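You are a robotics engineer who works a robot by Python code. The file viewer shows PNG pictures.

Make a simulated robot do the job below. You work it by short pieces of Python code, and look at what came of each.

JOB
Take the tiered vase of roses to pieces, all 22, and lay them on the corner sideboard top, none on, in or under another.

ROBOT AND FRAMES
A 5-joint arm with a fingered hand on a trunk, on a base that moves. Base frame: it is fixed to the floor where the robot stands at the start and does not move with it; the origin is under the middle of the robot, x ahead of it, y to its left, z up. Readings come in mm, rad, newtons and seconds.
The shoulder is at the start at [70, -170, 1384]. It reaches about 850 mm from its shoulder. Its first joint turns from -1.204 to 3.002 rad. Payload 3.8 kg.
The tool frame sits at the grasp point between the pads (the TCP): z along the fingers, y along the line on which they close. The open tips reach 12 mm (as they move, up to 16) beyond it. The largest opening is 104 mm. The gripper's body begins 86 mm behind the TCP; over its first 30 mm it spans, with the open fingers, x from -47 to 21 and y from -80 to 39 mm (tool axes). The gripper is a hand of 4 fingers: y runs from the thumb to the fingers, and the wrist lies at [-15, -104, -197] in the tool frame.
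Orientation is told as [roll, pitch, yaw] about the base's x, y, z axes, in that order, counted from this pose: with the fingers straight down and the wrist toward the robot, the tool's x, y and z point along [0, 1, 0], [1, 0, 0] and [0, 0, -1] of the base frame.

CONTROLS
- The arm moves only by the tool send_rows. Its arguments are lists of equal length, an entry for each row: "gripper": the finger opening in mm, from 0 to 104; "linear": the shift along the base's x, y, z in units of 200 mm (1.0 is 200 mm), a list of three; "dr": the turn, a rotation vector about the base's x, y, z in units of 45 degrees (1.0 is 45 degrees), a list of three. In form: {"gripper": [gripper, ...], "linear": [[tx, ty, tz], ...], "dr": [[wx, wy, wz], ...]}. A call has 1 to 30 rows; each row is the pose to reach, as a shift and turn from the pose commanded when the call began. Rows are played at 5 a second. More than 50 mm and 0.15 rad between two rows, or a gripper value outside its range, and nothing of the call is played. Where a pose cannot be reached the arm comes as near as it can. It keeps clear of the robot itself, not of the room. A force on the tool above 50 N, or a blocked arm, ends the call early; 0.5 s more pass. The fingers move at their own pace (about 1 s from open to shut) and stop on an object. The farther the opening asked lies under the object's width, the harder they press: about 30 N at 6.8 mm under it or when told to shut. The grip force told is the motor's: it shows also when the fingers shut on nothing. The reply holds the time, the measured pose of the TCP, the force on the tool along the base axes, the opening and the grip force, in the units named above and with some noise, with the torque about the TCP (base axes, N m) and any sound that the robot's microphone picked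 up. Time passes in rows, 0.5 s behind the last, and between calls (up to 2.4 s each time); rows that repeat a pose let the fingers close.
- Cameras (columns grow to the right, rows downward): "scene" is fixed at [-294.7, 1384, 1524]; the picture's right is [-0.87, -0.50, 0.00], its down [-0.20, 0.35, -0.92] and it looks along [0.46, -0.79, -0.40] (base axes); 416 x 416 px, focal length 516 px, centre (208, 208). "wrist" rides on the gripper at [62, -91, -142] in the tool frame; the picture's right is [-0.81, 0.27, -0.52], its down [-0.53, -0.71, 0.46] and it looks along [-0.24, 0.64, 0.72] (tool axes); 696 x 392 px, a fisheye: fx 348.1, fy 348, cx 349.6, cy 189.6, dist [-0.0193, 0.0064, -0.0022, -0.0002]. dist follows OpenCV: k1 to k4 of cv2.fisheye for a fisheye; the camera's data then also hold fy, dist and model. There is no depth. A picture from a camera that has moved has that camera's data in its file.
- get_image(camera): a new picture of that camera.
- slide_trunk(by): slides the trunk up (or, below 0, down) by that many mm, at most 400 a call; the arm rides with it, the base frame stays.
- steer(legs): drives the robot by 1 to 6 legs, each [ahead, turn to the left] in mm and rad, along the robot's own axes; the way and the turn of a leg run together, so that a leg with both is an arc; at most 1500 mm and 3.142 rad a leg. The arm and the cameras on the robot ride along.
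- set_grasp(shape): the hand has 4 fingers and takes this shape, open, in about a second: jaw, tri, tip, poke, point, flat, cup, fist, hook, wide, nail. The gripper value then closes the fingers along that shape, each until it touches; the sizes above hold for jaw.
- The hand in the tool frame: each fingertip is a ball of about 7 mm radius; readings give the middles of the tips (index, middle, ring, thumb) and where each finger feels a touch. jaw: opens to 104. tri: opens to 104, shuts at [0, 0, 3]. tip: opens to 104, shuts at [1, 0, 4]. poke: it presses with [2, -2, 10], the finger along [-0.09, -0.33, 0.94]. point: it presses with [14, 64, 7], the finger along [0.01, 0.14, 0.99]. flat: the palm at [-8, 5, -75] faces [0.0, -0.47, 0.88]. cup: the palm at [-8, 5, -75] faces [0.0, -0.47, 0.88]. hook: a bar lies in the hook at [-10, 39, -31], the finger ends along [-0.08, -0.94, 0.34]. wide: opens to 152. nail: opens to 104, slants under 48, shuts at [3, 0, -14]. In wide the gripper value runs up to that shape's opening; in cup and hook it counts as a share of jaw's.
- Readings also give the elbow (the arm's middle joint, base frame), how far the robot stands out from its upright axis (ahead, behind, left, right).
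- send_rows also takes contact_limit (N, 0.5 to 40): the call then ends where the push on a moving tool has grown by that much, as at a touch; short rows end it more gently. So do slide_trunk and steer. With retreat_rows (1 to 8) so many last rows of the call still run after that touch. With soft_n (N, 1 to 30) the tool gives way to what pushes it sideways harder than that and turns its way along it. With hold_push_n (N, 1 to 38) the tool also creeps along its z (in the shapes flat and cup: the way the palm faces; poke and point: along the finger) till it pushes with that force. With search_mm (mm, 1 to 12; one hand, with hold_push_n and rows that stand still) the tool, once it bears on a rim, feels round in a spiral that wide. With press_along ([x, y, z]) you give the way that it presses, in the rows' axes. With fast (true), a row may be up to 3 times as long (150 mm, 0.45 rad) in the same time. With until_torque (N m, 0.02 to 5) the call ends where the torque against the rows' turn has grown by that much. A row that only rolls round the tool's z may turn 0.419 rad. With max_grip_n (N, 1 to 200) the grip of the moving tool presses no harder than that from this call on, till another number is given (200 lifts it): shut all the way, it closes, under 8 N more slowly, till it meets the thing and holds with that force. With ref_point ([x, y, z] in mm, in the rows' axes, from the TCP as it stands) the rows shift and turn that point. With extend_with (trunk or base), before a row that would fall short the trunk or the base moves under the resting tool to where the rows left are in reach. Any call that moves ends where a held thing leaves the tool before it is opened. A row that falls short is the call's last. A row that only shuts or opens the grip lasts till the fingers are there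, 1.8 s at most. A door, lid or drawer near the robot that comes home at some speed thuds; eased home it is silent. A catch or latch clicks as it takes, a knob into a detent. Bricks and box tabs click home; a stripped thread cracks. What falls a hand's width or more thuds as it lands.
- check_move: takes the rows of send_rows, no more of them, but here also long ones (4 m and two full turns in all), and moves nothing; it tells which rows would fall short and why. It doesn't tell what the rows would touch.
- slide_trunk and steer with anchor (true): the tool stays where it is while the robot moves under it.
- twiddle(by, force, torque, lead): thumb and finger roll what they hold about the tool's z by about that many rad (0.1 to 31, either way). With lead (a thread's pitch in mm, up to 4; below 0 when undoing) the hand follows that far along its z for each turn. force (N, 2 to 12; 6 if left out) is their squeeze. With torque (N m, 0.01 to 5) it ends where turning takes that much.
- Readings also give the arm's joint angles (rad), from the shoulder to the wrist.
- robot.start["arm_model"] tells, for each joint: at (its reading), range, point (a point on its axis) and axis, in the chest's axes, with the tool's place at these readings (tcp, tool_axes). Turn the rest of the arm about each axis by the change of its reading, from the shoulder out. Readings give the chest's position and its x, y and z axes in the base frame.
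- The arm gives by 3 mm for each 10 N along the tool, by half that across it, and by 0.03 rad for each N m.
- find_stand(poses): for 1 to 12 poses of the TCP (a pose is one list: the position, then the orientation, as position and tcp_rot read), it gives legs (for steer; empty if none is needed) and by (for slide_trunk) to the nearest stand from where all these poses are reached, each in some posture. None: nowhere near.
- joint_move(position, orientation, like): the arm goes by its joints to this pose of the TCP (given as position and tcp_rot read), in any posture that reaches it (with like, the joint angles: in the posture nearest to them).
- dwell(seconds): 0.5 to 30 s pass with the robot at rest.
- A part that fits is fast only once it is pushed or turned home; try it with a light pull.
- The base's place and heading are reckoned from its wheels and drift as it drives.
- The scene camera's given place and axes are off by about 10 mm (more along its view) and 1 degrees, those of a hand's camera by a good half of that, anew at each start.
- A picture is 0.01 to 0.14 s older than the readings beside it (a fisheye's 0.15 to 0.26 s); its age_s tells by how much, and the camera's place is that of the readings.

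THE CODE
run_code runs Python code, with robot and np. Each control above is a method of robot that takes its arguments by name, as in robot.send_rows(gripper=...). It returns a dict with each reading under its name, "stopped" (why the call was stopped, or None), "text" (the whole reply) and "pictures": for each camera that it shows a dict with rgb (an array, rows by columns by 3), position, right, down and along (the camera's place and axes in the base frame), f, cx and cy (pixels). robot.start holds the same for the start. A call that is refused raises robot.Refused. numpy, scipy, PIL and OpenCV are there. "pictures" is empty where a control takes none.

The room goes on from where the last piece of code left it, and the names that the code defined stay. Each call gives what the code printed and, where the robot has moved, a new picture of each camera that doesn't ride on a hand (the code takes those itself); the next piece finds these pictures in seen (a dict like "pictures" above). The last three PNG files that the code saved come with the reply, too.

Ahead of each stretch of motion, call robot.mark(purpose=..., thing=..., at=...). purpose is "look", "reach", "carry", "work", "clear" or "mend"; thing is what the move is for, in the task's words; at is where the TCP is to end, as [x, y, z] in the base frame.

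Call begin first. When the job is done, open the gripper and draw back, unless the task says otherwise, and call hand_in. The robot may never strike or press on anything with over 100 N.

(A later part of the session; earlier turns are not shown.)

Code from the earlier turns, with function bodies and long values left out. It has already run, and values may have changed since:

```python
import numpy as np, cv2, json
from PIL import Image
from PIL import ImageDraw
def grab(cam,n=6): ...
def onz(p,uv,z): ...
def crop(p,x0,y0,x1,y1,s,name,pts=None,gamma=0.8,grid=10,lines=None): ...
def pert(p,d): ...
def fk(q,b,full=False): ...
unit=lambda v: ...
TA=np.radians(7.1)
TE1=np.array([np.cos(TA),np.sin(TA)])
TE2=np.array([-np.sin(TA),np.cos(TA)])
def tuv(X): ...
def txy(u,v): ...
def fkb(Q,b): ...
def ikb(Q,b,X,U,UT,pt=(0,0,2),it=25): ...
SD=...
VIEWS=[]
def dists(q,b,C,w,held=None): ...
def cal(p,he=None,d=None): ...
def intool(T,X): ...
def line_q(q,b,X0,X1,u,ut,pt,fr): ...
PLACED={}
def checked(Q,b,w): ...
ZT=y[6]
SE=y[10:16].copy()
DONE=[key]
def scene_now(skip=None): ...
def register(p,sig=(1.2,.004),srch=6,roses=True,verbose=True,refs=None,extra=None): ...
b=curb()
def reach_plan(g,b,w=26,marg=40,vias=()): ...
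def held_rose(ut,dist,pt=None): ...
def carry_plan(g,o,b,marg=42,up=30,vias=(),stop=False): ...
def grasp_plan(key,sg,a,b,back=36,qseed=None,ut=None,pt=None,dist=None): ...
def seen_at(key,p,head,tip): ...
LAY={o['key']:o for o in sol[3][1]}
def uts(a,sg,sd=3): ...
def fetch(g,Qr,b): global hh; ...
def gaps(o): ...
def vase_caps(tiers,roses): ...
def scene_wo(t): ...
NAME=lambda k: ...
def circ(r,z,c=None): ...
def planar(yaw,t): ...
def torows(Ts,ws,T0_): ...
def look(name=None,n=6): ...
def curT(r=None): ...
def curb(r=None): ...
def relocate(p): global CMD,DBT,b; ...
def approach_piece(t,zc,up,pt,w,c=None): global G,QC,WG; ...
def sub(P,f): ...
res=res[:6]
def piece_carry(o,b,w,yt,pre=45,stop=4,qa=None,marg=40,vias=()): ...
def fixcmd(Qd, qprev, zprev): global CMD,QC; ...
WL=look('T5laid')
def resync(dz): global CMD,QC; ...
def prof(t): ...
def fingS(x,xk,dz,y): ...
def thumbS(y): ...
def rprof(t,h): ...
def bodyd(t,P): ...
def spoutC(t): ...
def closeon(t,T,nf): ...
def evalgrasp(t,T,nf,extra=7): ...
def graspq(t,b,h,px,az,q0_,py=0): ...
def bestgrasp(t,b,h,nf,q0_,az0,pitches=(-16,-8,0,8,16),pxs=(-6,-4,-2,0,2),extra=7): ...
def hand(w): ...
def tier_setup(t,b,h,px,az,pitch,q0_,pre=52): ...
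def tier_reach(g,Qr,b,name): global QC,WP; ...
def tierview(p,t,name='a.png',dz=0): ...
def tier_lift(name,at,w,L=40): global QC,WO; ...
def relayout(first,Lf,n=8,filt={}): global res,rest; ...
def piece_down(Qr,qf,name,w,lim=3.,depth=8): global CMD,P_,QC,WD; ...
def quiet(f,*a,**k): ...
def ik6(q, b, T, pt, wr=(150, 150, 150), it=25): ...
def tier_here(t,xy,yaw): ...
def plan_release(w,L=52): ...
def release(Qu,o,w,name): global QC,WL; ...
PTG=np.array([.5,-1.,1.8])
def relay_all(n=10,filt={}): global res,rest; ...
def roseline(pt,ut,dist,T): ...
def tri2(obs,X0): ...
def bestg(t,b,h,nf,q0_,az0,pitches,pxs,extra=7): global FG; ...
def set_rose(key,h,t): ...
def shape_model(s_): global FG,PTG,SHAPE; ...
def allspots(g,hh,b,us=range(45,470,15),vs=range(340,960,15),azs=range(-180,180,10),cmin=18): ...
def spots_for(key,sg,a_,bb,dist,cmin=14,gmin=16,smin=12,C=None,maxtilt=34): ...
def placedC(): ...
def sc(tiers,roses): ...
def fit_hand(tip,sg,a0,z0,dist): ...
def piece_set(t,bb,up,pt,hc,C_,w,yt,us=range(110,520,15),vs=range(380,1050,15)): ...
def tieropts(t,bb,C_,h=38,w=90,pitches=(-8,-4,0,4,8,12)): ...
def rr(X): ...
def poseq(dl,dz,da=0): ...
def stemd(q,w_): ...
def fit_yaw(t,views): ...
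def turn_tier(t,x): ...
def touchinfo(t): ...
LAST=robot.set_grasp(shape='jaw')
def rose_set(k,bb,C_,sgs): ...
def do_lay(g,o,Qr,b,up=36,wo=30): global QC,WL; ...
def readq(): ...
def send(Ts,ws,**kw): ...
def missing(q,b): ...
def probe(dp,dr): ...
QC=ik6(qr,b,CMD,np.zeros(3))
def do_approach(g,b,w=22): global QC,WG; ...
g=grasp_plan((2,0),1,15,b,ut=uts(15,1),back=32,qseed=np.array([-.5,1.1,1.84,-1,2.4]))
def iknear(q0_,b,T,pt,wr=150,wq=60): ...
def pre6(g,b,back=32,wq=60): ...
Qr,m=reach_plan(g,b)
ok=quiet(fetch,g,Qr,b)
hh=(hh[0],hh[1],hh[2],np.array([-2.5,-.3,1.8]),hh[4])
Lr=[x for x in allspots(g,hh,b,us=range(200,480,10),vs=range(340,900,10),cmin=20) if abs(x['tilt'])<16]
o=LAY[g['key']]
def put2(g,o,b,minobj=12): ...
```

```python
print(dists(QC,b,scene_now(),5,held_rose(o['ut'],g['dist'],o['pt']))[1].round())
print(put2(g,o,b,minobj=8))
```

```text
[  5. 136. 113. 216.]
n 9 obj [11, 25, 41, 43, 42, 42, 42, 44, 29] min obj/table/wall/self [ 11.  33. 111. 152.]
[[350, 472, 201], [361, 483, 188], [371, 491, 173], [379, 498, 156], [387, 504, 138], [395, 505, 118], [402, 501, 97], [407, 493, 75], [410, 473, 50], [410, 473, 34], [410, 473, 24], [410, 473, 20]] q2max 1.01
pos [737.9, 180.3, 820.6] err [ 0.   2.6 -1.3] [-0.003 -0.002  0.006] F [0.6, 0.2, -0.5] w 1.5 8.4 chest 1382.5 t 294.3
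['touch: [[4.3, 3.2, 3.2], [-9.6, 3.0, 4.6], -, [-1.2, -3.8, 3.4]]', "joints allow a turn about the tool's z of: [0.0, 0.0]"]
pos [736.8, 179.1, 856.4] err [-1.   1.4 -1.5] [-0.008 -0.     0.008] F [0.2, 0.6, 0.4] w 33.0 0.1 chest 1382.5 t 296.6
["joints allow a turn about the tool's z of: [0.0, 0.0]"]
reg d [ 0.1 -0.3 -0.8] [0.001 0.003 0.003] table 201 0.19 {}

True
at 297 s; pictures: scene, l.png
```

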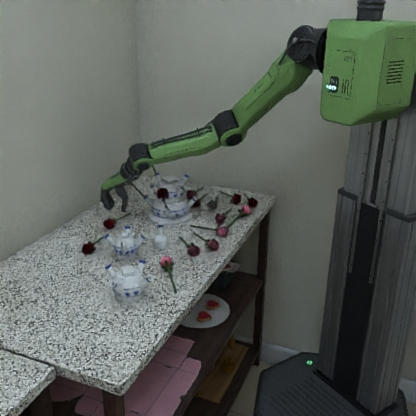

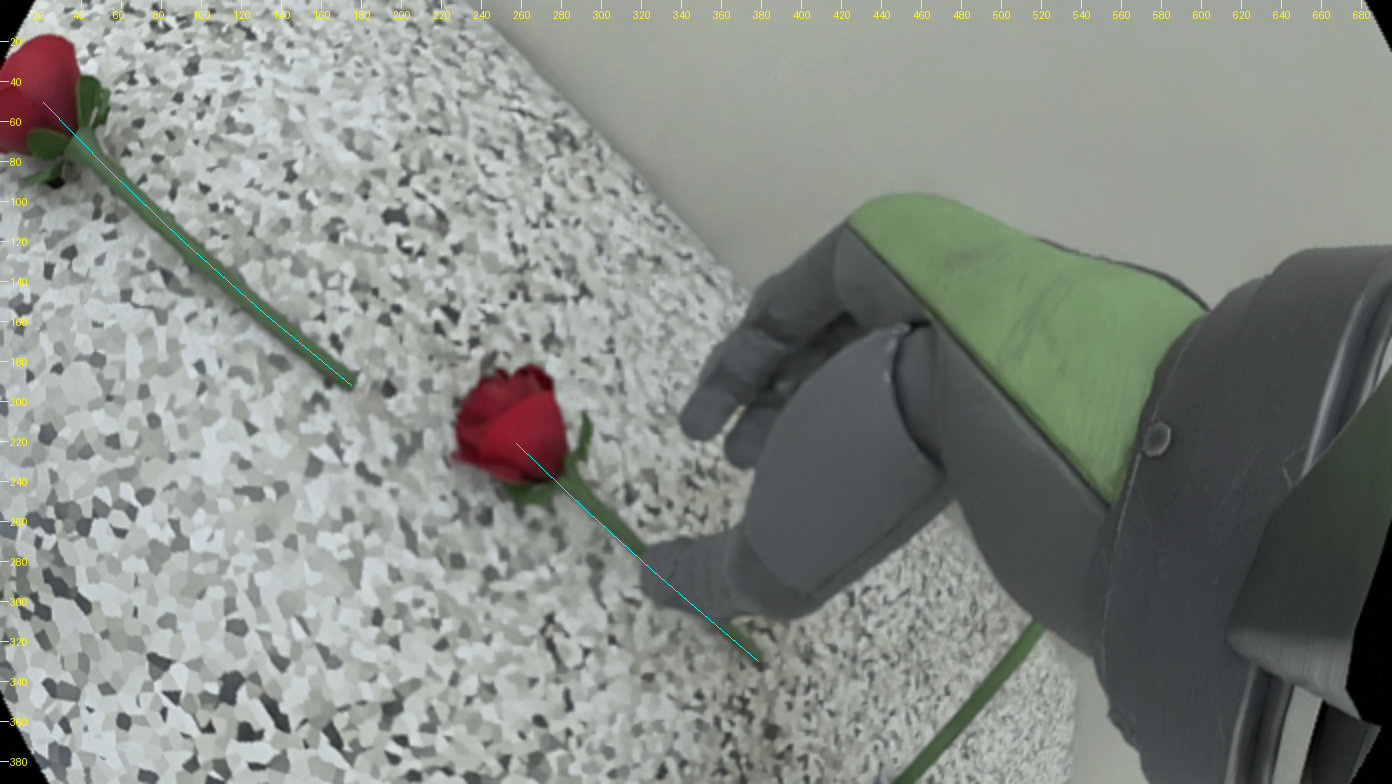

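```python
seen_at((2,0),WL,(257,214),(381,331))
for ua in(-8,-5,-3,0):
    g=grasp_plan((2,3),-1,-5,b,ut=uts(ua,-1),back=32,qseed=np.array([-.08,.89,1.47,-1.42,-.07]));print('  pull',line_q(g['q'],b,g['X'],g['X']+42*g['u'],g['u'],g['ut'],g['pt0'],[.5,1]).round(2).tolist())
g=grasp_plan((2,3),-1,-5,b,ut=uts(-6,-1),back=32,qseed=np.array([-.08,.89,1.47,-1.42,-.07]));pre6(g,b,wq=100)
Qr,m=reach_plan(g,b);print(np.c_[tuv(fkb(Qr,b)[1]),fkb(Qr,b)[1][:,2]-ZT].round().astype(int).tolist(),checked(Qr,b,26),Qr[:,1].max())
Qa=g['qp']+np.outer(np.linspace(0,1,6),g['q']-g['qp']);print([intool(fk(q,b),g['X'])[0].round().tolist() for q in Qa],[round(dists(q,b,scene_now(),24)[1][0]) for q in Qa])
```

```text
(2, 0) len 134 head [[413. 518.]] [[410. 514.]] tip [[410. 384.]] [[410. 386.]]
(2, 3) grasp (21, -1, -5, 7) e 0.00 0.00 [-0.228  0.953  1.57  -1.301 -0.01 ] clear [ 26. 136. 131. 206.] pre [-0.216  0.954  1.663 -1.367 -0.016] 25 0 z [ 0.46 -0.77 -0.44]
  pull [[-0.1, 0.93, 1.48, -1.4, -0.12], [-0.02, 0.93, 1.41, -1.45, -0.19]]
(2, 3) grasp (21, -1, -5, 7) e 0.00 0.00 [-0.078  0.885  1.465 -1.425 -0.116] clear [ 23. 133. 146. 197.] pre [-0.108  0.887  1.584 -1.437 -0.089] 22 0.25 z [ 0.34 -0.84 -0.42]
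  pull [[-0.0, 0.89, 1.4, -1.47, -0.18], [0.06, 0.9, 1.34, -1.5, -0.23]]
(2, 3) grasp (21, -1, -5, 7) e 0.00 0.00 [-0.009  0.861  1.406 -1.473 -0.148] clear [ 19. 132. 143. 193.] pre [-0.032  0.856  1.52  -1.488 -0.13 ] 18 0.25 z [ 0.27 -0.87 -0.42]
  pull [[0.06, 0.87, 1.35, -1.51, -0.2], [0.11, 0.89, 1.29, -1.52, -0.25]]
(2, 3) grasp (21, -1, -5, 7) e 0.00 0.00 [ 0.076  0.836  1.323 -1.527 -0.176] clear [ 14. 131. 139. 189.] pre [ 0.061  0.824  1.431 -1.543 -0.165] 13 0.25 z [ 0.18 -0.89 -0.42]
  pull [[0.13, 0.85, 1.27, -1.55, -0.22], [0.18, 0.87, 1.22, -1.56, -0.26]]
(2, 3) grasp (21, -1, -5, 7) e 0.00 0.00 [-0.118  0.901  1.496 -1.394 -0.092] clear [ 25. 134. 148. 199.] pre [-0.112  0.901  1.59  -1.44  -0.094] 24 0 z [ 0.37 -0.82 -0.42]
pre [-0.09  0.89  1.57 -1.46 -0.11] 23 0 turn 1.7
n 13 obj [28, 40, 41, 40, 40, 40, 39, 39, 42, 42, 30, 24, 23] min obj/table/wall/self [ 23.  53. 109. 152.]
[[406, 474, 65], [396, 476, 84], [385, 477, 102], [374, 474, 118], [366, 469, 133], [361, 461, 145], [357, 452, 155], [354, 437, 167], [346, 404, 185], [346, 363, 192], [356, 338, 183], [361, 328, 177], [362, 326, 176]] True 0.8899840846205906
[[1.0, -2.0, 33.0], [-0.0, -2.0, 27.0], [-1.0, -2.0, 20.0], [-1.0, -2.0, 14.0], [-2.0, -2.0, 8.0], [-3.0, -1.0, 1.0]] [24, 20, 16, 12, 9, 8]
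at 297 s; pictures: scene
```

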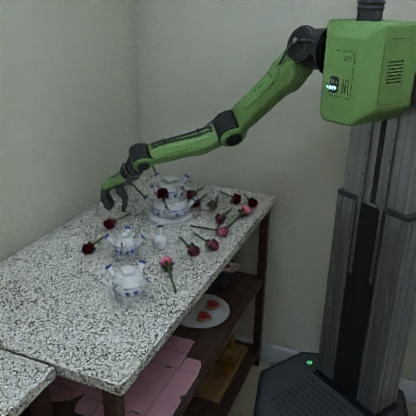

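```python
g=grasp_plan((2,3),-1,-5,b,ut=uts(-5,-1),back=32,pt=(-2.5,-1.3,.6),qseed=np.array([-.08,.89,1.47,-1.42,-.07]));pre6(g,b,wq=100)
Qr,m=reach_plan(g,b)
if m.min()>18:ok=quiet(fetch,g,Qr,b);print(ok,LAST['fingertips'])
```

```text
(2, 3) grasp (21, -1, -5, 7) e 0.00 0.00 [-0.077  0.885  1.463 -1.424 -0.116] clear [ 23. 133. 146. 197.] pre [-0.107  0.887  1.581 -1.436 -0.089] 22 0.25 z [ 0.34 -0.84 -0.42]
pre [-0.04  0.87  1.53 -1.49 -0.13] 21 0 turn 1.8
n 13 obj [27, 35, 41, 40, 40, 40, 40, 40, 44, 37, 26, 21, 21] min obj/table/wall/self [ 21.  51. 108. 150.]
pos [709.7, 27.1, 975.3] err [-1.4  1.4 -1. ] [-0.003 -0.     0.007] F [0.2, 0.4, 0.1] w 24.7 0.0 chest 1382.5 t 299.5
["joints allow a turn about the tool's z of: [0.0, 0.0]"]
reg d [ 0.4 -2.8  2.9] [ 0.002 -0.003  0.001] table 114 0.18 {'23': (8, -0.3, -0.0), '10': (14, -1.4, -0.6)}
true-cmd (array([-1.2,  0.5,  1.4]), array([-0.001, -0.003,  0.008]))
n 5 obj [20, 21, 21, 21, 21] min obj/table/wall/self [ 20. 131. 144. 195.]
pos [722.2, 1.3, 958.0] err [ 0.6  2.5 -1.3] [-0.002  0.     0.004] F [-0.2, -1.0, -0.5] w 22.5 0.0 chest 1382.5 t 301.0
["joints allow a turn about the tool's z of: [0.0, 0.0]"]
reg d [ 0.9 -2.7  1.9] [ 0.002 -0.004  0.003] table 127 0.24 {'23': (8, 0.1, 0.1), '10': (14, -1.1, -0.7)}
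true-cmd (array([-0.1,  0.2,  0.9]), array([-0.001, -0.004,  0.008])) grasp point off (tool) [ 0.4 -0.8 -0.9] touch None
pos [719.9, 0.4, 959.9] err [-1.1  1.5 -0.1] [-0.002 -0.003  0.008] F [-0.6, -0.1, -0.7] w 0.3 7.9 chest 1382.5 t 302.3
['touch: [[6.8, 1.3, 2.7], [-10.9, 0.1, 3.8], [-26.8, -0.5, 4.2], [-0.2, -4.7, 1.9]]', "joints allow a turn about the tool's z of: [0.0, 0.0]"]
pos [744.7, -8.6, 990.2] err [-2.7  1.8 -1. ] [-0.004  0.003  0.004] F [-0.5, 0.4, -0.4] w 0.3 7.3 chest 1382.5 t 304.7
["joints allow a turn about the tool's z of: [0.0, 0.0]", 'heard: thud']

False [[5.7, 6.3, 3.2], [-10.2, 3.4, 2.5], [-28.1, 1.4, 0.3], [-0.1, -3.7, 2.1]]
at 305 s; pictures: scene, a.png, c.png, b.png
```

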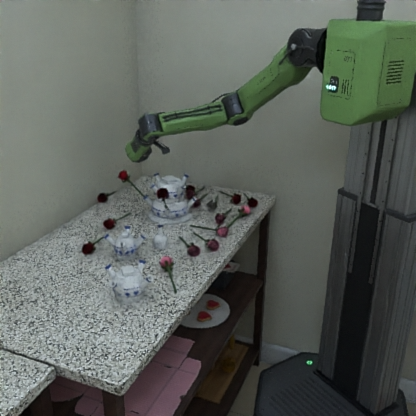

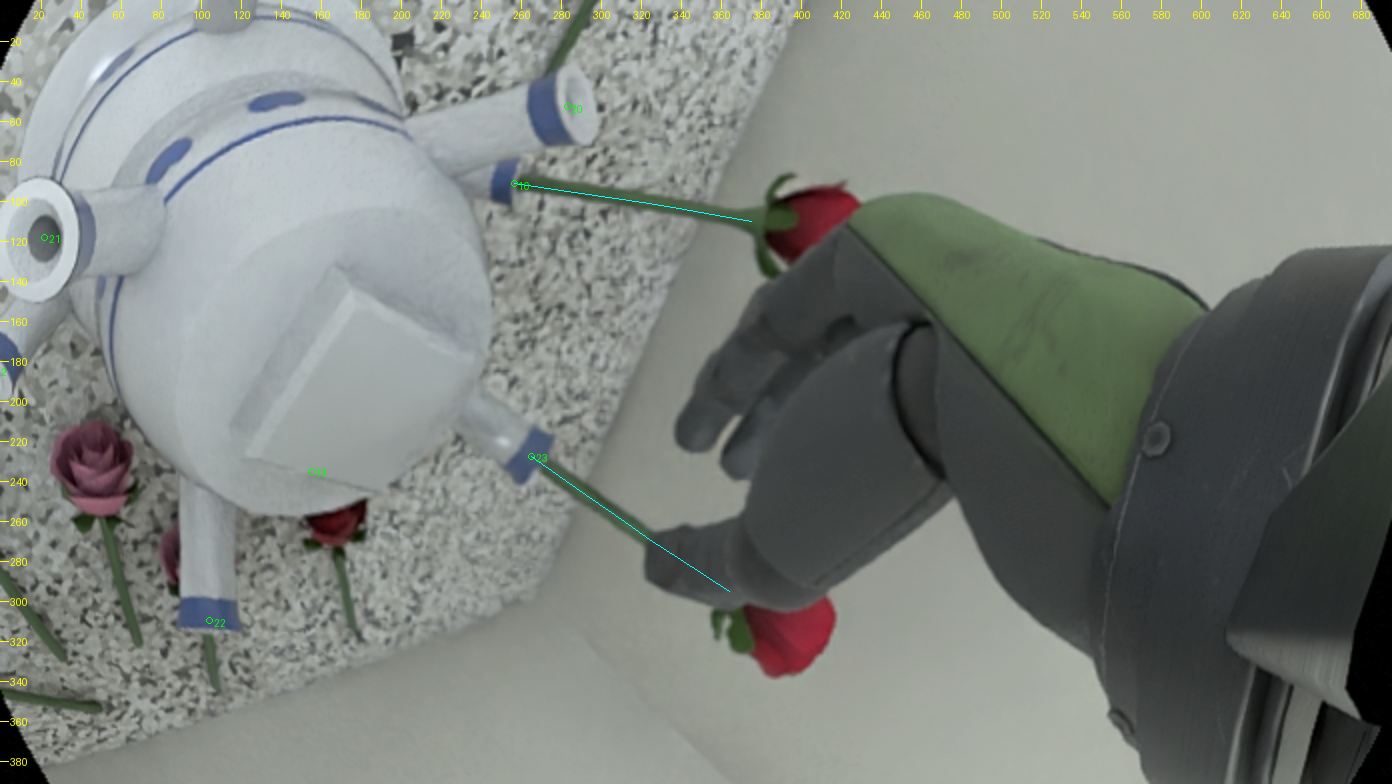

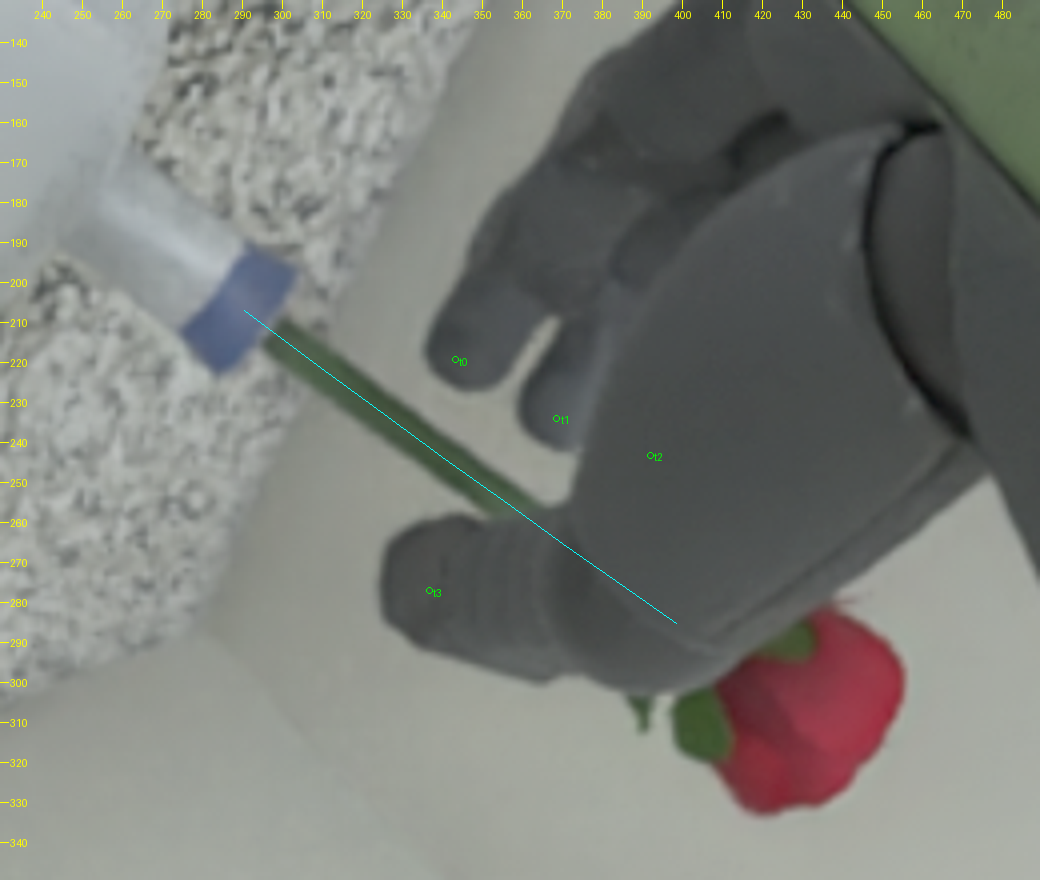

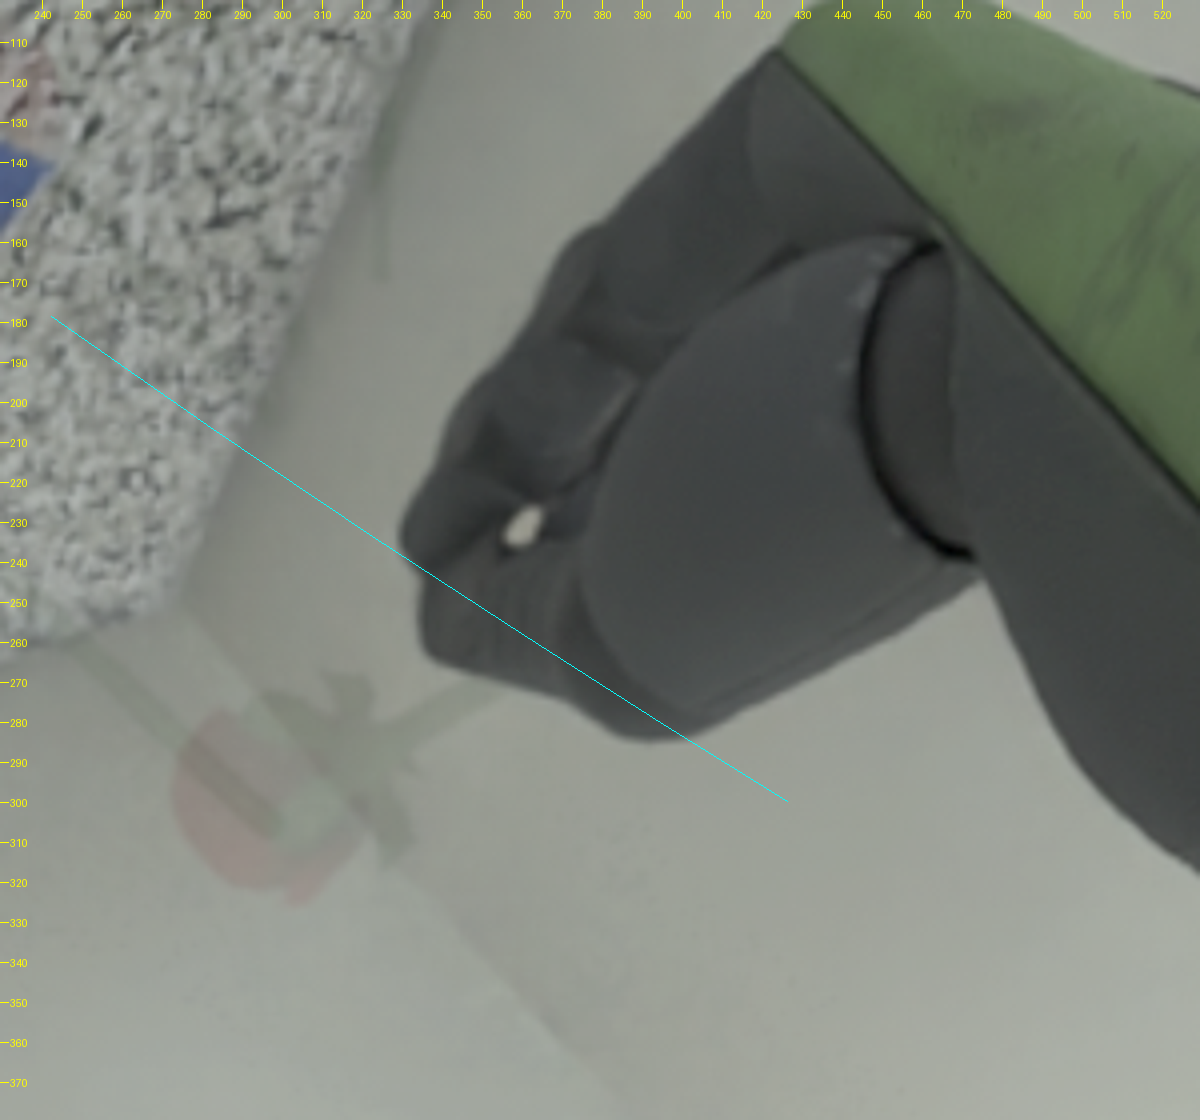

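```python
p=look('dropped');p['d']=WG['d'].copy();register(p);pc=cal(p)
crop(pc,0,0,696,392,2,'a.png',gamma=.7,grid=20,lines=[np.linspace(x['caps'][0,:3],x['caps'][0,3:6],5) for x in PLACED.values()])
S=grab('scene');Sc=pert(S,SE);crop(Sc,70,160,190,260,10,'b.png',gamma=.7,lines=[np.linspace(x['caps'][0,:3],x['caps'][0,3:6],5) for x in PLACED.values()])
print(DONE[-3:])
```

```text
reg d [-0.2 -2.7  1. ] [ 0.002 -0.     0.003] table 139 0.19 {'10': (14, -1.0, -0.8)}
[(2, 1), (2, 0), (2, 3)]
at 306 s; pictures: a.png, b.png
```

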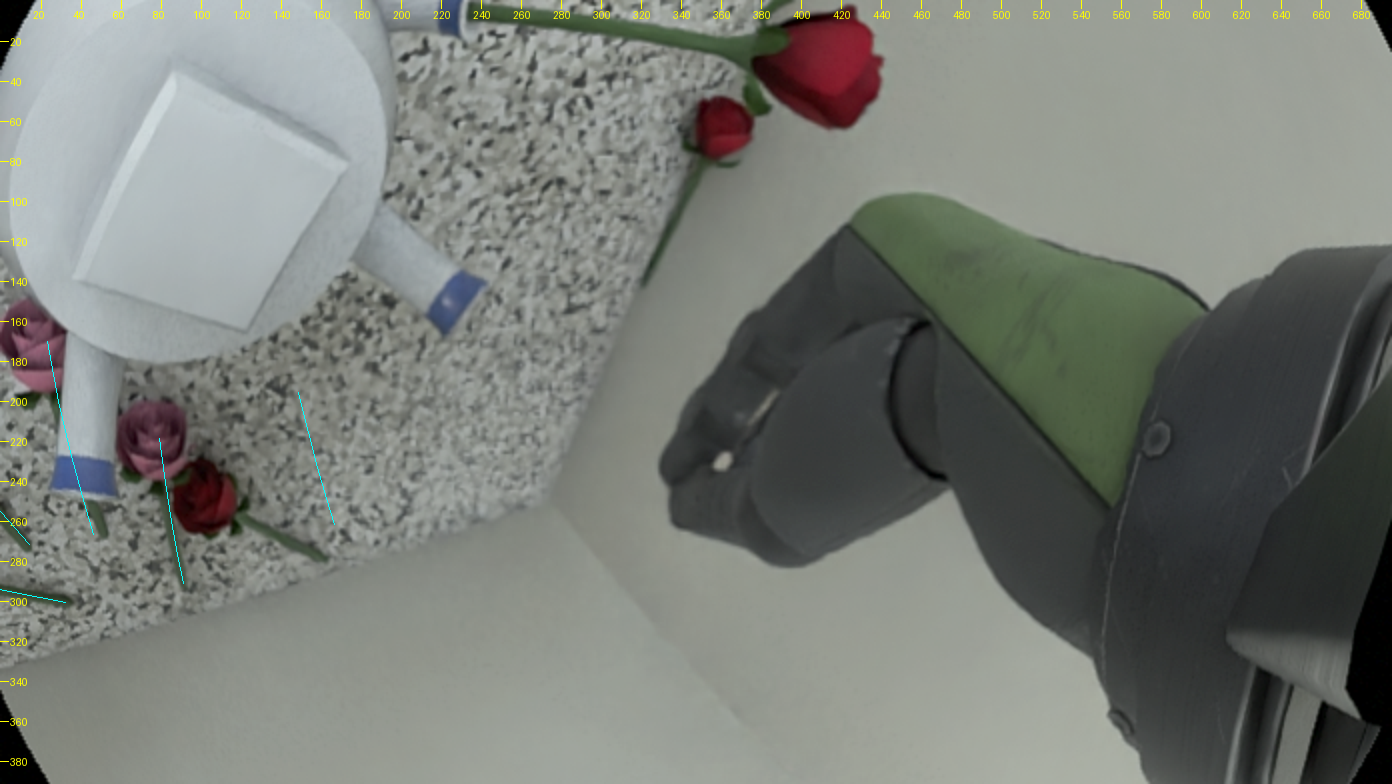

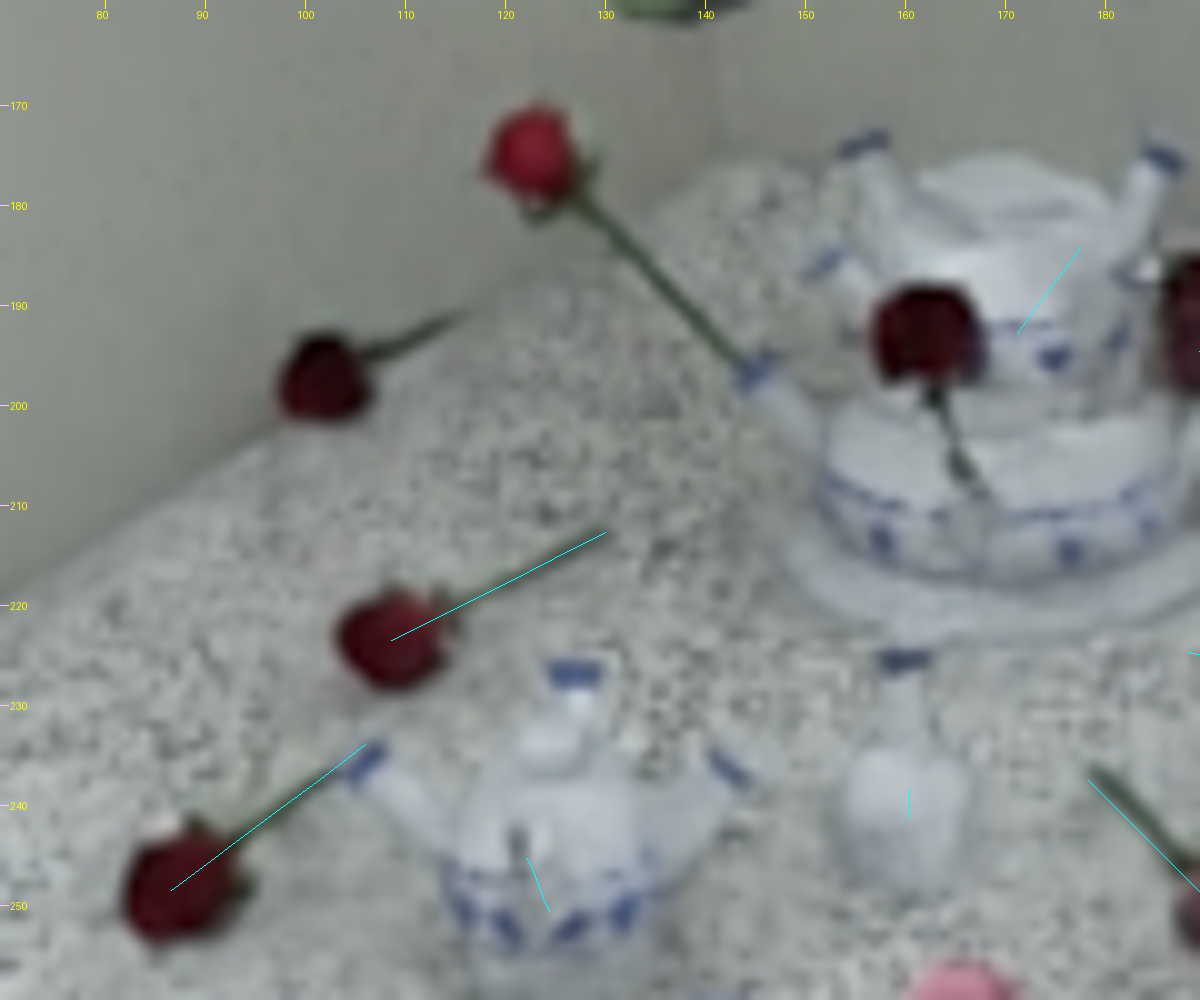

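```python
hd,r1=tri2([(pc,(361.5,63.5),1.),(Sc,(102,197.3),.6)],np.r_[txy(540,350)[:2],ZT+17]);tp,r2=tri2([(pc,(322,142),1.),(Sc,(116.3,191),.6)],np.r_[txy(540,250)[:2],ZT])
print('23 head',tuv(hd),hd[2]-ZT,r1,'tip',tuv(tp),tp[2]-ZT,r2,np.linalg.norm(hd-tp))
for nm,uv,z in(('23 head',(361.5,63.5),17),('23 tip',(322,142),3),('13 head',(101.5,247.5),17),('13 tip',(163,278.5),3),('42 head',(75.5,218.5),17),('42 tip',(90,291),3),('edge',(300,186),0),('edge',(340,90),0),('edge',(200,275),0)):
    print(nm,tuv(onz(pc,uv,ZT+z)).round())
print(tuv(PLACED[4,2]['caps'][0,:3]),tuv(PLACED[4,2]['caps'][0,3:6]),tuv(PLACED[1,3]['caps'][0,:3]),tuv(PLACED[1,3]['caps'][0,3:6]))
p=look('dropped2',n=16);p['d']=VIEWS[-2]['d'].copy();pc=cal(p)
crop(pc,30,180,190,310,8,'a.png',gamma=.7,grid=10);crop(pc,290,30,400,160,9,'c.png',gamma=.7,grid=10)
crop(Sc,170,175,230,220,18,'b.png',gamma=.7)
```

```text
23 head [[560.053 333.337]] 18.42609077112411 [-0.3 -0.1 -0.4 -0.6] tip [[575.461 215.67 ]] 0.9432358703494401 [-0.9 -0.3 -1.1 -1.4] 119.95238242641098
23 head [[563. 333.]]
23 tip [[575. 217.]]
13 head [[299. 131.]]
13 tip [[379.  29.]]
42 head [[276. 176.]]
42 tip [[278.  46.]]
edge [[573. 142.]]
edge [[569. 290.]]
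edge [[439.   6.]]
[[280.     44.755]] [[280.   173.11]] [[383.097  61.264]] [[349.876 185.246]]
at 306 s; pictures: a.png, c.png, b.png
```

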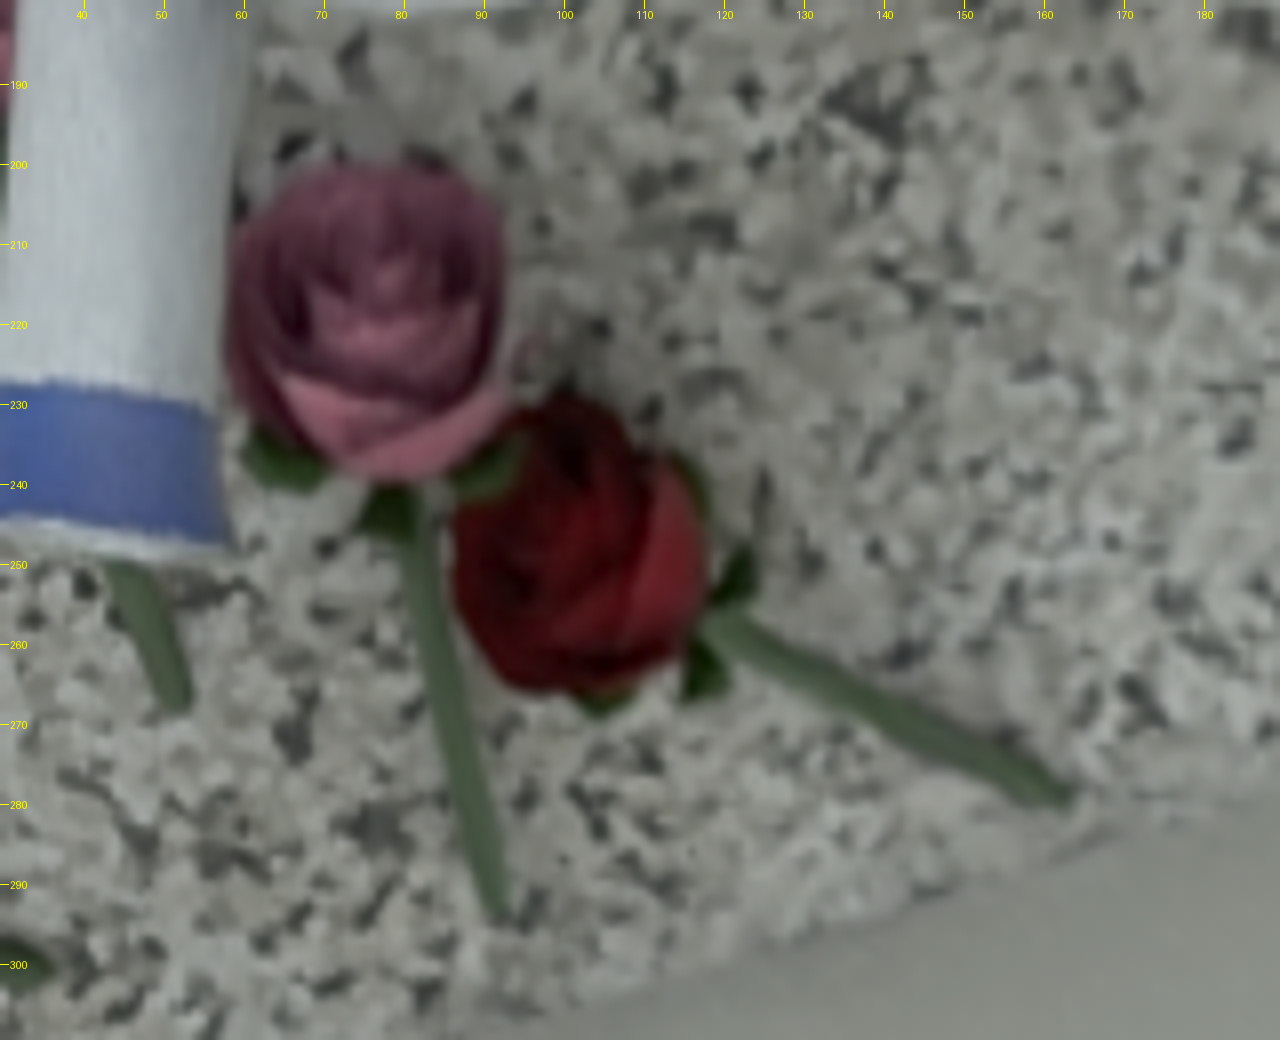

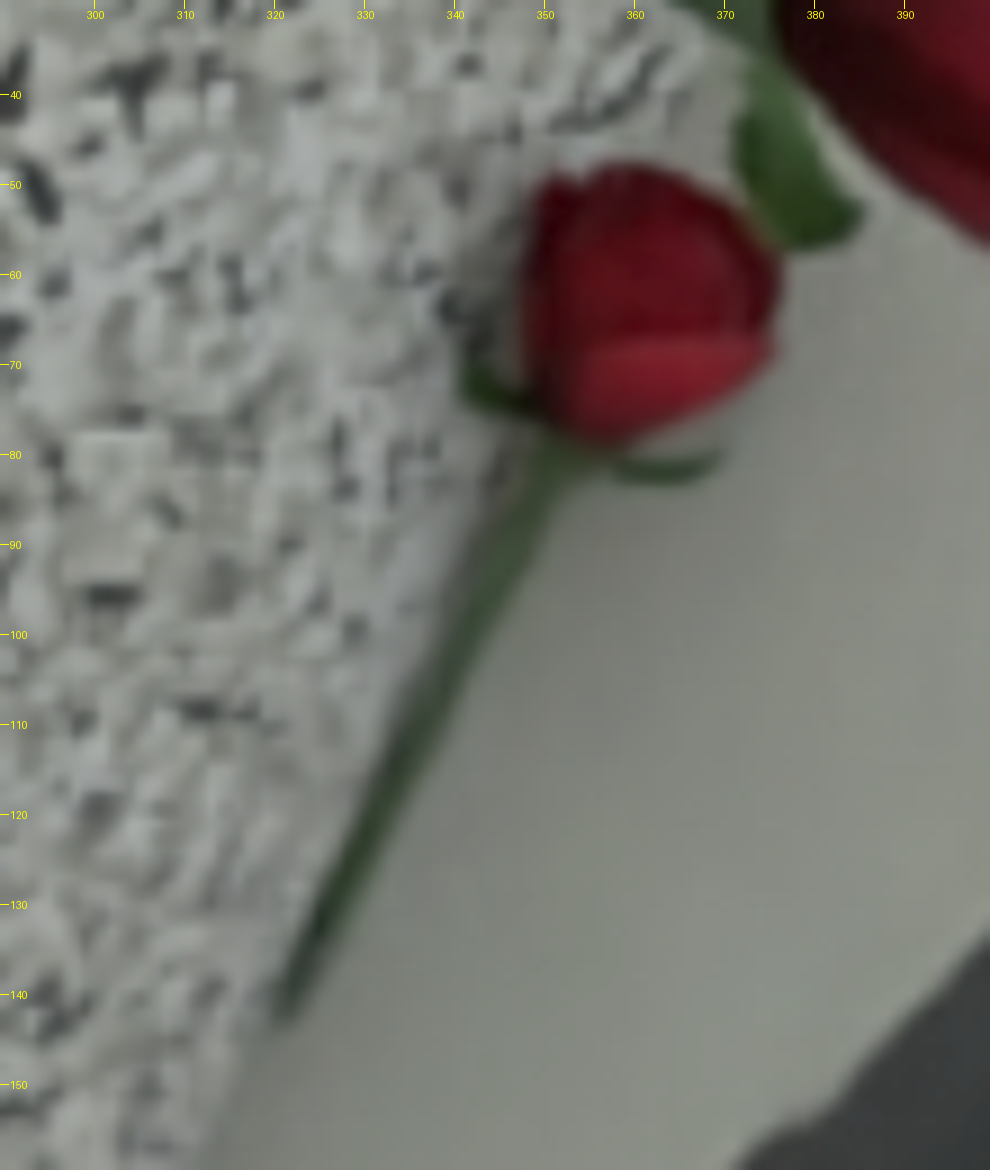

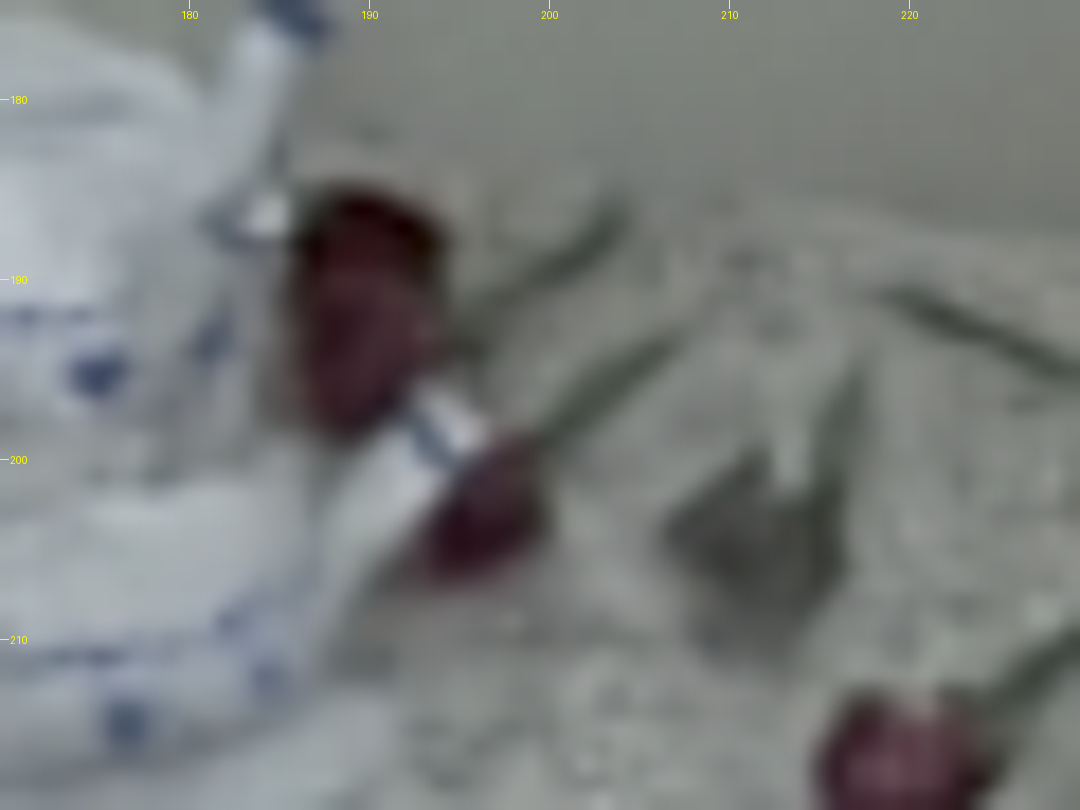

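```python
PLACED[2,3]=dict(LAY[2,3],key=(2,3));h23=np.r_[txy(560.5,333)[:2],ZT+18];t23=np.r_[txy(575,216)[:2],ZT+0];set_rose((2,3),h23,t23);PLACED[2,3]['X']=h23
h13=onz(pc,(101.5,247.5),ZT+17);t13=onz(pc,(163,278.5),ZT+3);set_rose((1,3),h13,t13);PLACED[1,3]['X']=(h13+t13)/2
def lying(key,bb,C_,As=(0,5,10,15),sgs=(1,-1),maxtilt=24,w=22,dh=None):
    cp=PLACED[key]['caps'];h=cp[0,3:6];u=unit(h-cp[0,:3]);out=[]
    for sg in sgs:
        d=(44 if sg>0 else 60) if dh is None else dh;X=h-d*u
        for a_ in As:
            Q,e=ikb(SD,bb,X,u,uts(a_,sg),PTG)
            for q in Q[e<.3]:
                T=fk(q,bb);tl=np.degrees(np.arcsin(T[2,1]))
                if T[2,2]<0 and abs(tl)<maxtilt and not any(x[1]==sg and x[2]==a_ and np.abs(x[-1]-q).max()<.05 for x in out):
                    dd=dists(q,bb,C_,w)[1]
                    if dd[[0,2,3]].min()>8:out.append((dd.round().tolist(),sg,a_,round(tl),q.round(2)))
    out.sort(key=lambda x:abs(x[3])-min(x[0][0],x[0][2],x[0][3],25));return out
Cend=np.vstack([vase_caps([0,1],[])]+[x['caps'] for k,x in PLACED.items() if k!=(1,3)])
for th in(63.5,55,45,35,25):
    for hz in(1383,1300,1220,1150):
        r=lying((1,3),np.r_[b[:2],np.radians(th),hz],Cend);print(th,hz,[(*x[:4],x[4].tolist()) for x in r[:2]])
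```

```text
(2, 3) head [[560. 333.]] tip [[575. 216.]] 119.0
(1, 3) head [[299. 131.]] tip [[379.  29.]] 130.0
63.5 1383 []
63.5 1300 [([22.0, -1.0, 14.0, 240.0], 1, 15, -10, [-1.06, 1.31, 0.91, 0.43, 1.44])]
63.5 1220 []
63.5 1150 []
55 1383 []
55 1300 []
55 1220 []
55 1150 [([14.0, -0.0, 40.0, 216.0], -1, 10, 9, [0.79, 1.03, 0.33, -1.93, 2.21])]
45 1383 []
45 1300 []
45 1220 [([10.0, -1.0, 36.0, 194.0], -1, 10, -2, [0.88, 0.83, 0.26, -1.72, 2.31]), ([9.0, -1.0, 39.0, 190.0], -1, 15, 1, [0.76, 0.81, 0.45, -1.8, 2.39])]
45 1150 [([12.0, 0.0, 34.0, 202.0], -1, 5, -1, [0.93, 0.89, 0.41, -1.96, 2.19])]
35 1383 []
35 1300 []
35 1220 []
35 1150 [([10.0, -3.0, 22.0, 187.0], -1, 0, -11, [1.09, 0.74, 0.36, -1.9, 2.15])]
25 1383 []
25 1300 []
25 1220 []
25 1150 []
at 306 s; pictures: none, as the robot has not moved
```

```python
def poses_at(X,pt,bb,maxlean=45,step=10):
    # all postures with tool point pt at X and the tool's z within maxlean of straight down
    D=[np.array([np.sin(l)*np.cos(a),np.sin(l)*np.sin(a),-np.cos(l)]) for l in np.radians(np.arange(0,maxlean+1,step/2)) for a in np.linspace(0,2*np.pi,max(1,int(np.sin(l)*360/step*2)),endpoint=False)]
    D=np.array(D);out=[]
    for sd in SD:
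        Q,e=ikb(np.tile(sd,(len(D),1)),bb,np.tile(X,(len(D),1)),D,np.array([0,0,1.]),pt,it=25)
        for q in Q[e<.3]:
            if not out or np.abs(np.array(out)-q).max(1).min()>.04:out.append(q)
    return np.array(out)
print(len(SD),np.degrees(TA))
cp=PLACED[1,3]['caps'];u13=unit(cp[0,3:6]-cp[0,:3]);X13=cp[0,3:6]-44*u13
for th,hz in((63.5,1383),(63.5,1300),(63.5,1220),(50,1383),(50,1300),(50,1220),(35,1300),(35,1220)):
    bb=np.r_[b[:2],np.radians(th),hz];Q=poses_at(X13,PTG,bb,35);rows=[]
    for q in Q:
        T=fk(q,bb);dd=dists(q,bb,Cend,10)[1];x_=T[:3,0];yaw=np.degrees(np.arctan2(np.cross(u13,x_)[2],u13[:2]@x_[:2]))
        if dd[[0,2,3]].min()>10:rows.append((round(yaw),round(np.degrees(np.arcsin(T[2,0]))),round(np.degrees(np.arcsin(T[2,1]))),int(dd[0]),int(dd[2]),q[1].round(2)))
    rows.sort(key=lambda r:min(abs(r[0]),180-abs(r[0]))+.5*abs(r[1])+.5*abs(r[2]));print(th,hz,len(Q),len(rows),[tuple(map(float,r)) for r in rows[:4]])
```

```text
20 7.1
63.5 1383 101 65 [(0.0, -20.0, 0.0, 22.0, 30.0, 0.97), (-7.0, -15.0, 3.0, 22.0, 21.0, 0.96), (5.0, -25.0, -3.0, 22.0, 40.0, 0.98), (-15.0, -9.0, 5.0, 21.0, 16.0, 0.95)]
63.5 1300 101 36 [(-9.0, -4.0, -9.0, 25.0, 16.0, 1.32), (12.0, -10.0, -11.0, 26.0, 16.0, 1.31), (28.0, -15.0, -13.0, 22.0, 17.0, 1.31), (-135.0, -3.0, 25.0, 13.0, 62.0, 0.88)]
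63.5 1220 66 13 [(-154.0, 0.0, 25.0, 10.0, 60.0, 0.99), (-149.0, -8.0, 24.0, 13.0, 58.0, 1.0), (-147.0, 0.0, 30.0, 11.0, 65.0, 0.97), (-145.0, -14.0, 20.0, 15.0, 55.0, 1.01)]
50 1383 112 72 [(-1.0, -29.0, 6.0, 18.0, 31.0, 0.88), (2.0, -35.0, 0.0, 19.0, 33.0, 0.87), (1.0, -28.0, 10.0, 17.0, 14.0, 0.87), (-5.0, -30.0, 4.0, 18.0, 32.0, 0.88)]
50 1300 163 42 [(-137.0, -9.0, 5.0, 12.0, 47.0, 0.81), (-136.0, -5.0, 9.0, 11.0, 50.0, 0.8), (-33.0, -35.0, 3.0, 19.0, 12.0, 1.03), (-127.0, -15.0, 3.0, 15.0, 48.0, 0.81)]
50 1220 153 41 [(-156.0, -9.0, 4.0, 10.0, 42.0, 0.89), (-146.0, -15.0, 3.0, 12.0, 41.0, 0.89), (-142.0, -1.0, 15.0, 10.0, 54.0, 0.88), (-143.0, -13.0, 7.0, 13.0, 46.0, 0.88)]
35 1300 136 74 [(-20.0, -34.0, 6.0, 16.0, 11.0, 0.77), (-22.0, -35.0, 2.0, 18.0, 24.0, 0.74), (-24.0, -35.0, -1.0, 19.0, 38.0, 0.71), (-25.0, -35.0, -4.0, 21.0, 52.0, 0.69)]
35 1220 153 74 [(-36.0, -35.0, 1.0, 20.0, 26.0, 0.79), (-134.0, -11.0, -10.0, 11.0, 30.0, 0.68), (-38.0, -35.0, -2.0, 22.0, 42.0, 0.76), (-135.0, -14.0, -14.0, 11.0, 24.0, 0.69)]
at 306 s; pictures: none, as the robot has not moved
```

```python
Cend2=np.vstack([vase_caps([0,1],[])]+[x['caps'] for k,x in PLACED.items() if k!=(2,3)])
Xw=np.r_[txy(560,333)[:2],ZT+30];e1=np.r_[TE1,0];e2=np.r_[TE2,0];import matplotlib
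matplotlib.use('Agg');import matplotlib.pyplot as plt
fig,ax=plt.subplots(2,4,figsize=(16,8));PW={}
for a_,(th,hz) in zip(ax.ravel(),((63.5,1383),(63.5,1300),(63.5,1220),(63.5,1140),(45,1300),(45,1220),(45,1140),(25,1220))):
    bb=np.r_[b[:2],np.radians(th),hz];Q=poses_at(Xw,PTG,bb,65);rows=[]
    for q in Q:
        T=fk(q,bb);dd=dists(q,bb,Cend2,10)[1]
        if dd[0]>12 and dd[3]>10:rows.append((np.degrees(np.arcsin(T[:3,2]@e1)),np.degrees(np.arcsin(T[:3,2]@e2)),np.degrees(np.arctan2(T[:3,1]@e2,T[:3,1]@e1)),dd[2],dd[1]))
    rows=np.array(rows).reshape(-1,5);PW[th,hz]=Q
    if len(rows):
        sc_=a_.scatter(rows[:,1],rows[:,0],c=rows[:,2],cmap='hsv',vmin=-180,vmax=180,s=np.where(rows[:,3]>-8,60,8))
    a_.set_title(str((th,hz,len(Q))));a_.set_xlabel('lean to +v');a_.set_ylabel('lean to wall');a_.grid()
plt.colorbar(sc_);plt.tight_layout();plt.savefig('m.png',dpi=90)
```

```text
Traceback (most recent call last):
  File "code202", line 2, in <module>
    Xw=np.r_[txy(560,333)[:2],ZT+30];e1=np.r_[TE1,0];e2=np.r_[TE2,0];import matplotlib
                                                                     ^^^^^^^^^^^^^^^^^
ModuleNotFoundError: No module named 'matplotlib'
at 306 s; pictures: none, as the robot has not moved
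```

```python
import colorsys
PW={};ims=[]
for th,hz in((63.5,1383),(63.5,1300),(63.5,1220),(63.5,1140),(45,1300),(45,1220),(45,1140),(25,1220)):
    bb=np.r_[b[:2],np.radians(th),hz];Q=poses_at(Xw,PTG,bb,65);im=Image.new('RGB',(420,420),'white');d=ImageDraw.Draw(im);d.line([210,0,210,420],fill='gray');d.line([0,210,420,210],fill='gray')
    for r_ in(20,40,60):d.ellipse([210-3*r_,210-3*r_,210+3*r_,210+3*r_],outline='lightgray')
    for q in Q:
        T=fk(q,bb);dd=dists(q,bb,Cend2,10)[1]
        if dd[0]>12 and dd[3]>10:
            x=210-3*np.degrees(np.arcsin(T[:3,2]@e2));y=210-3*np.degrees(np.arcsin(T[:3,2]@e1));yy=unit(np.array([-T[:3,1]@e2,-T[:3,1]@e1]))*9
            col='blue' if dd[2]>-8 else 'orange';d.ellipse([x-2,y-2,x+2,y+2],fill=col);d.line([x,y,x+yy[0],y+yy[1]],fill=col)
    d.text((5,5),str((th,hz,len(Q))),fill='black');PW[th,hz]=Q;ims.append(np.array(im))
Image.fromarray(np.vstack([np.hstack(ims[:4]),np.hstack(ims[4:])])).save('m.png')
```

```text
at 306 s; pictures: m.png
```

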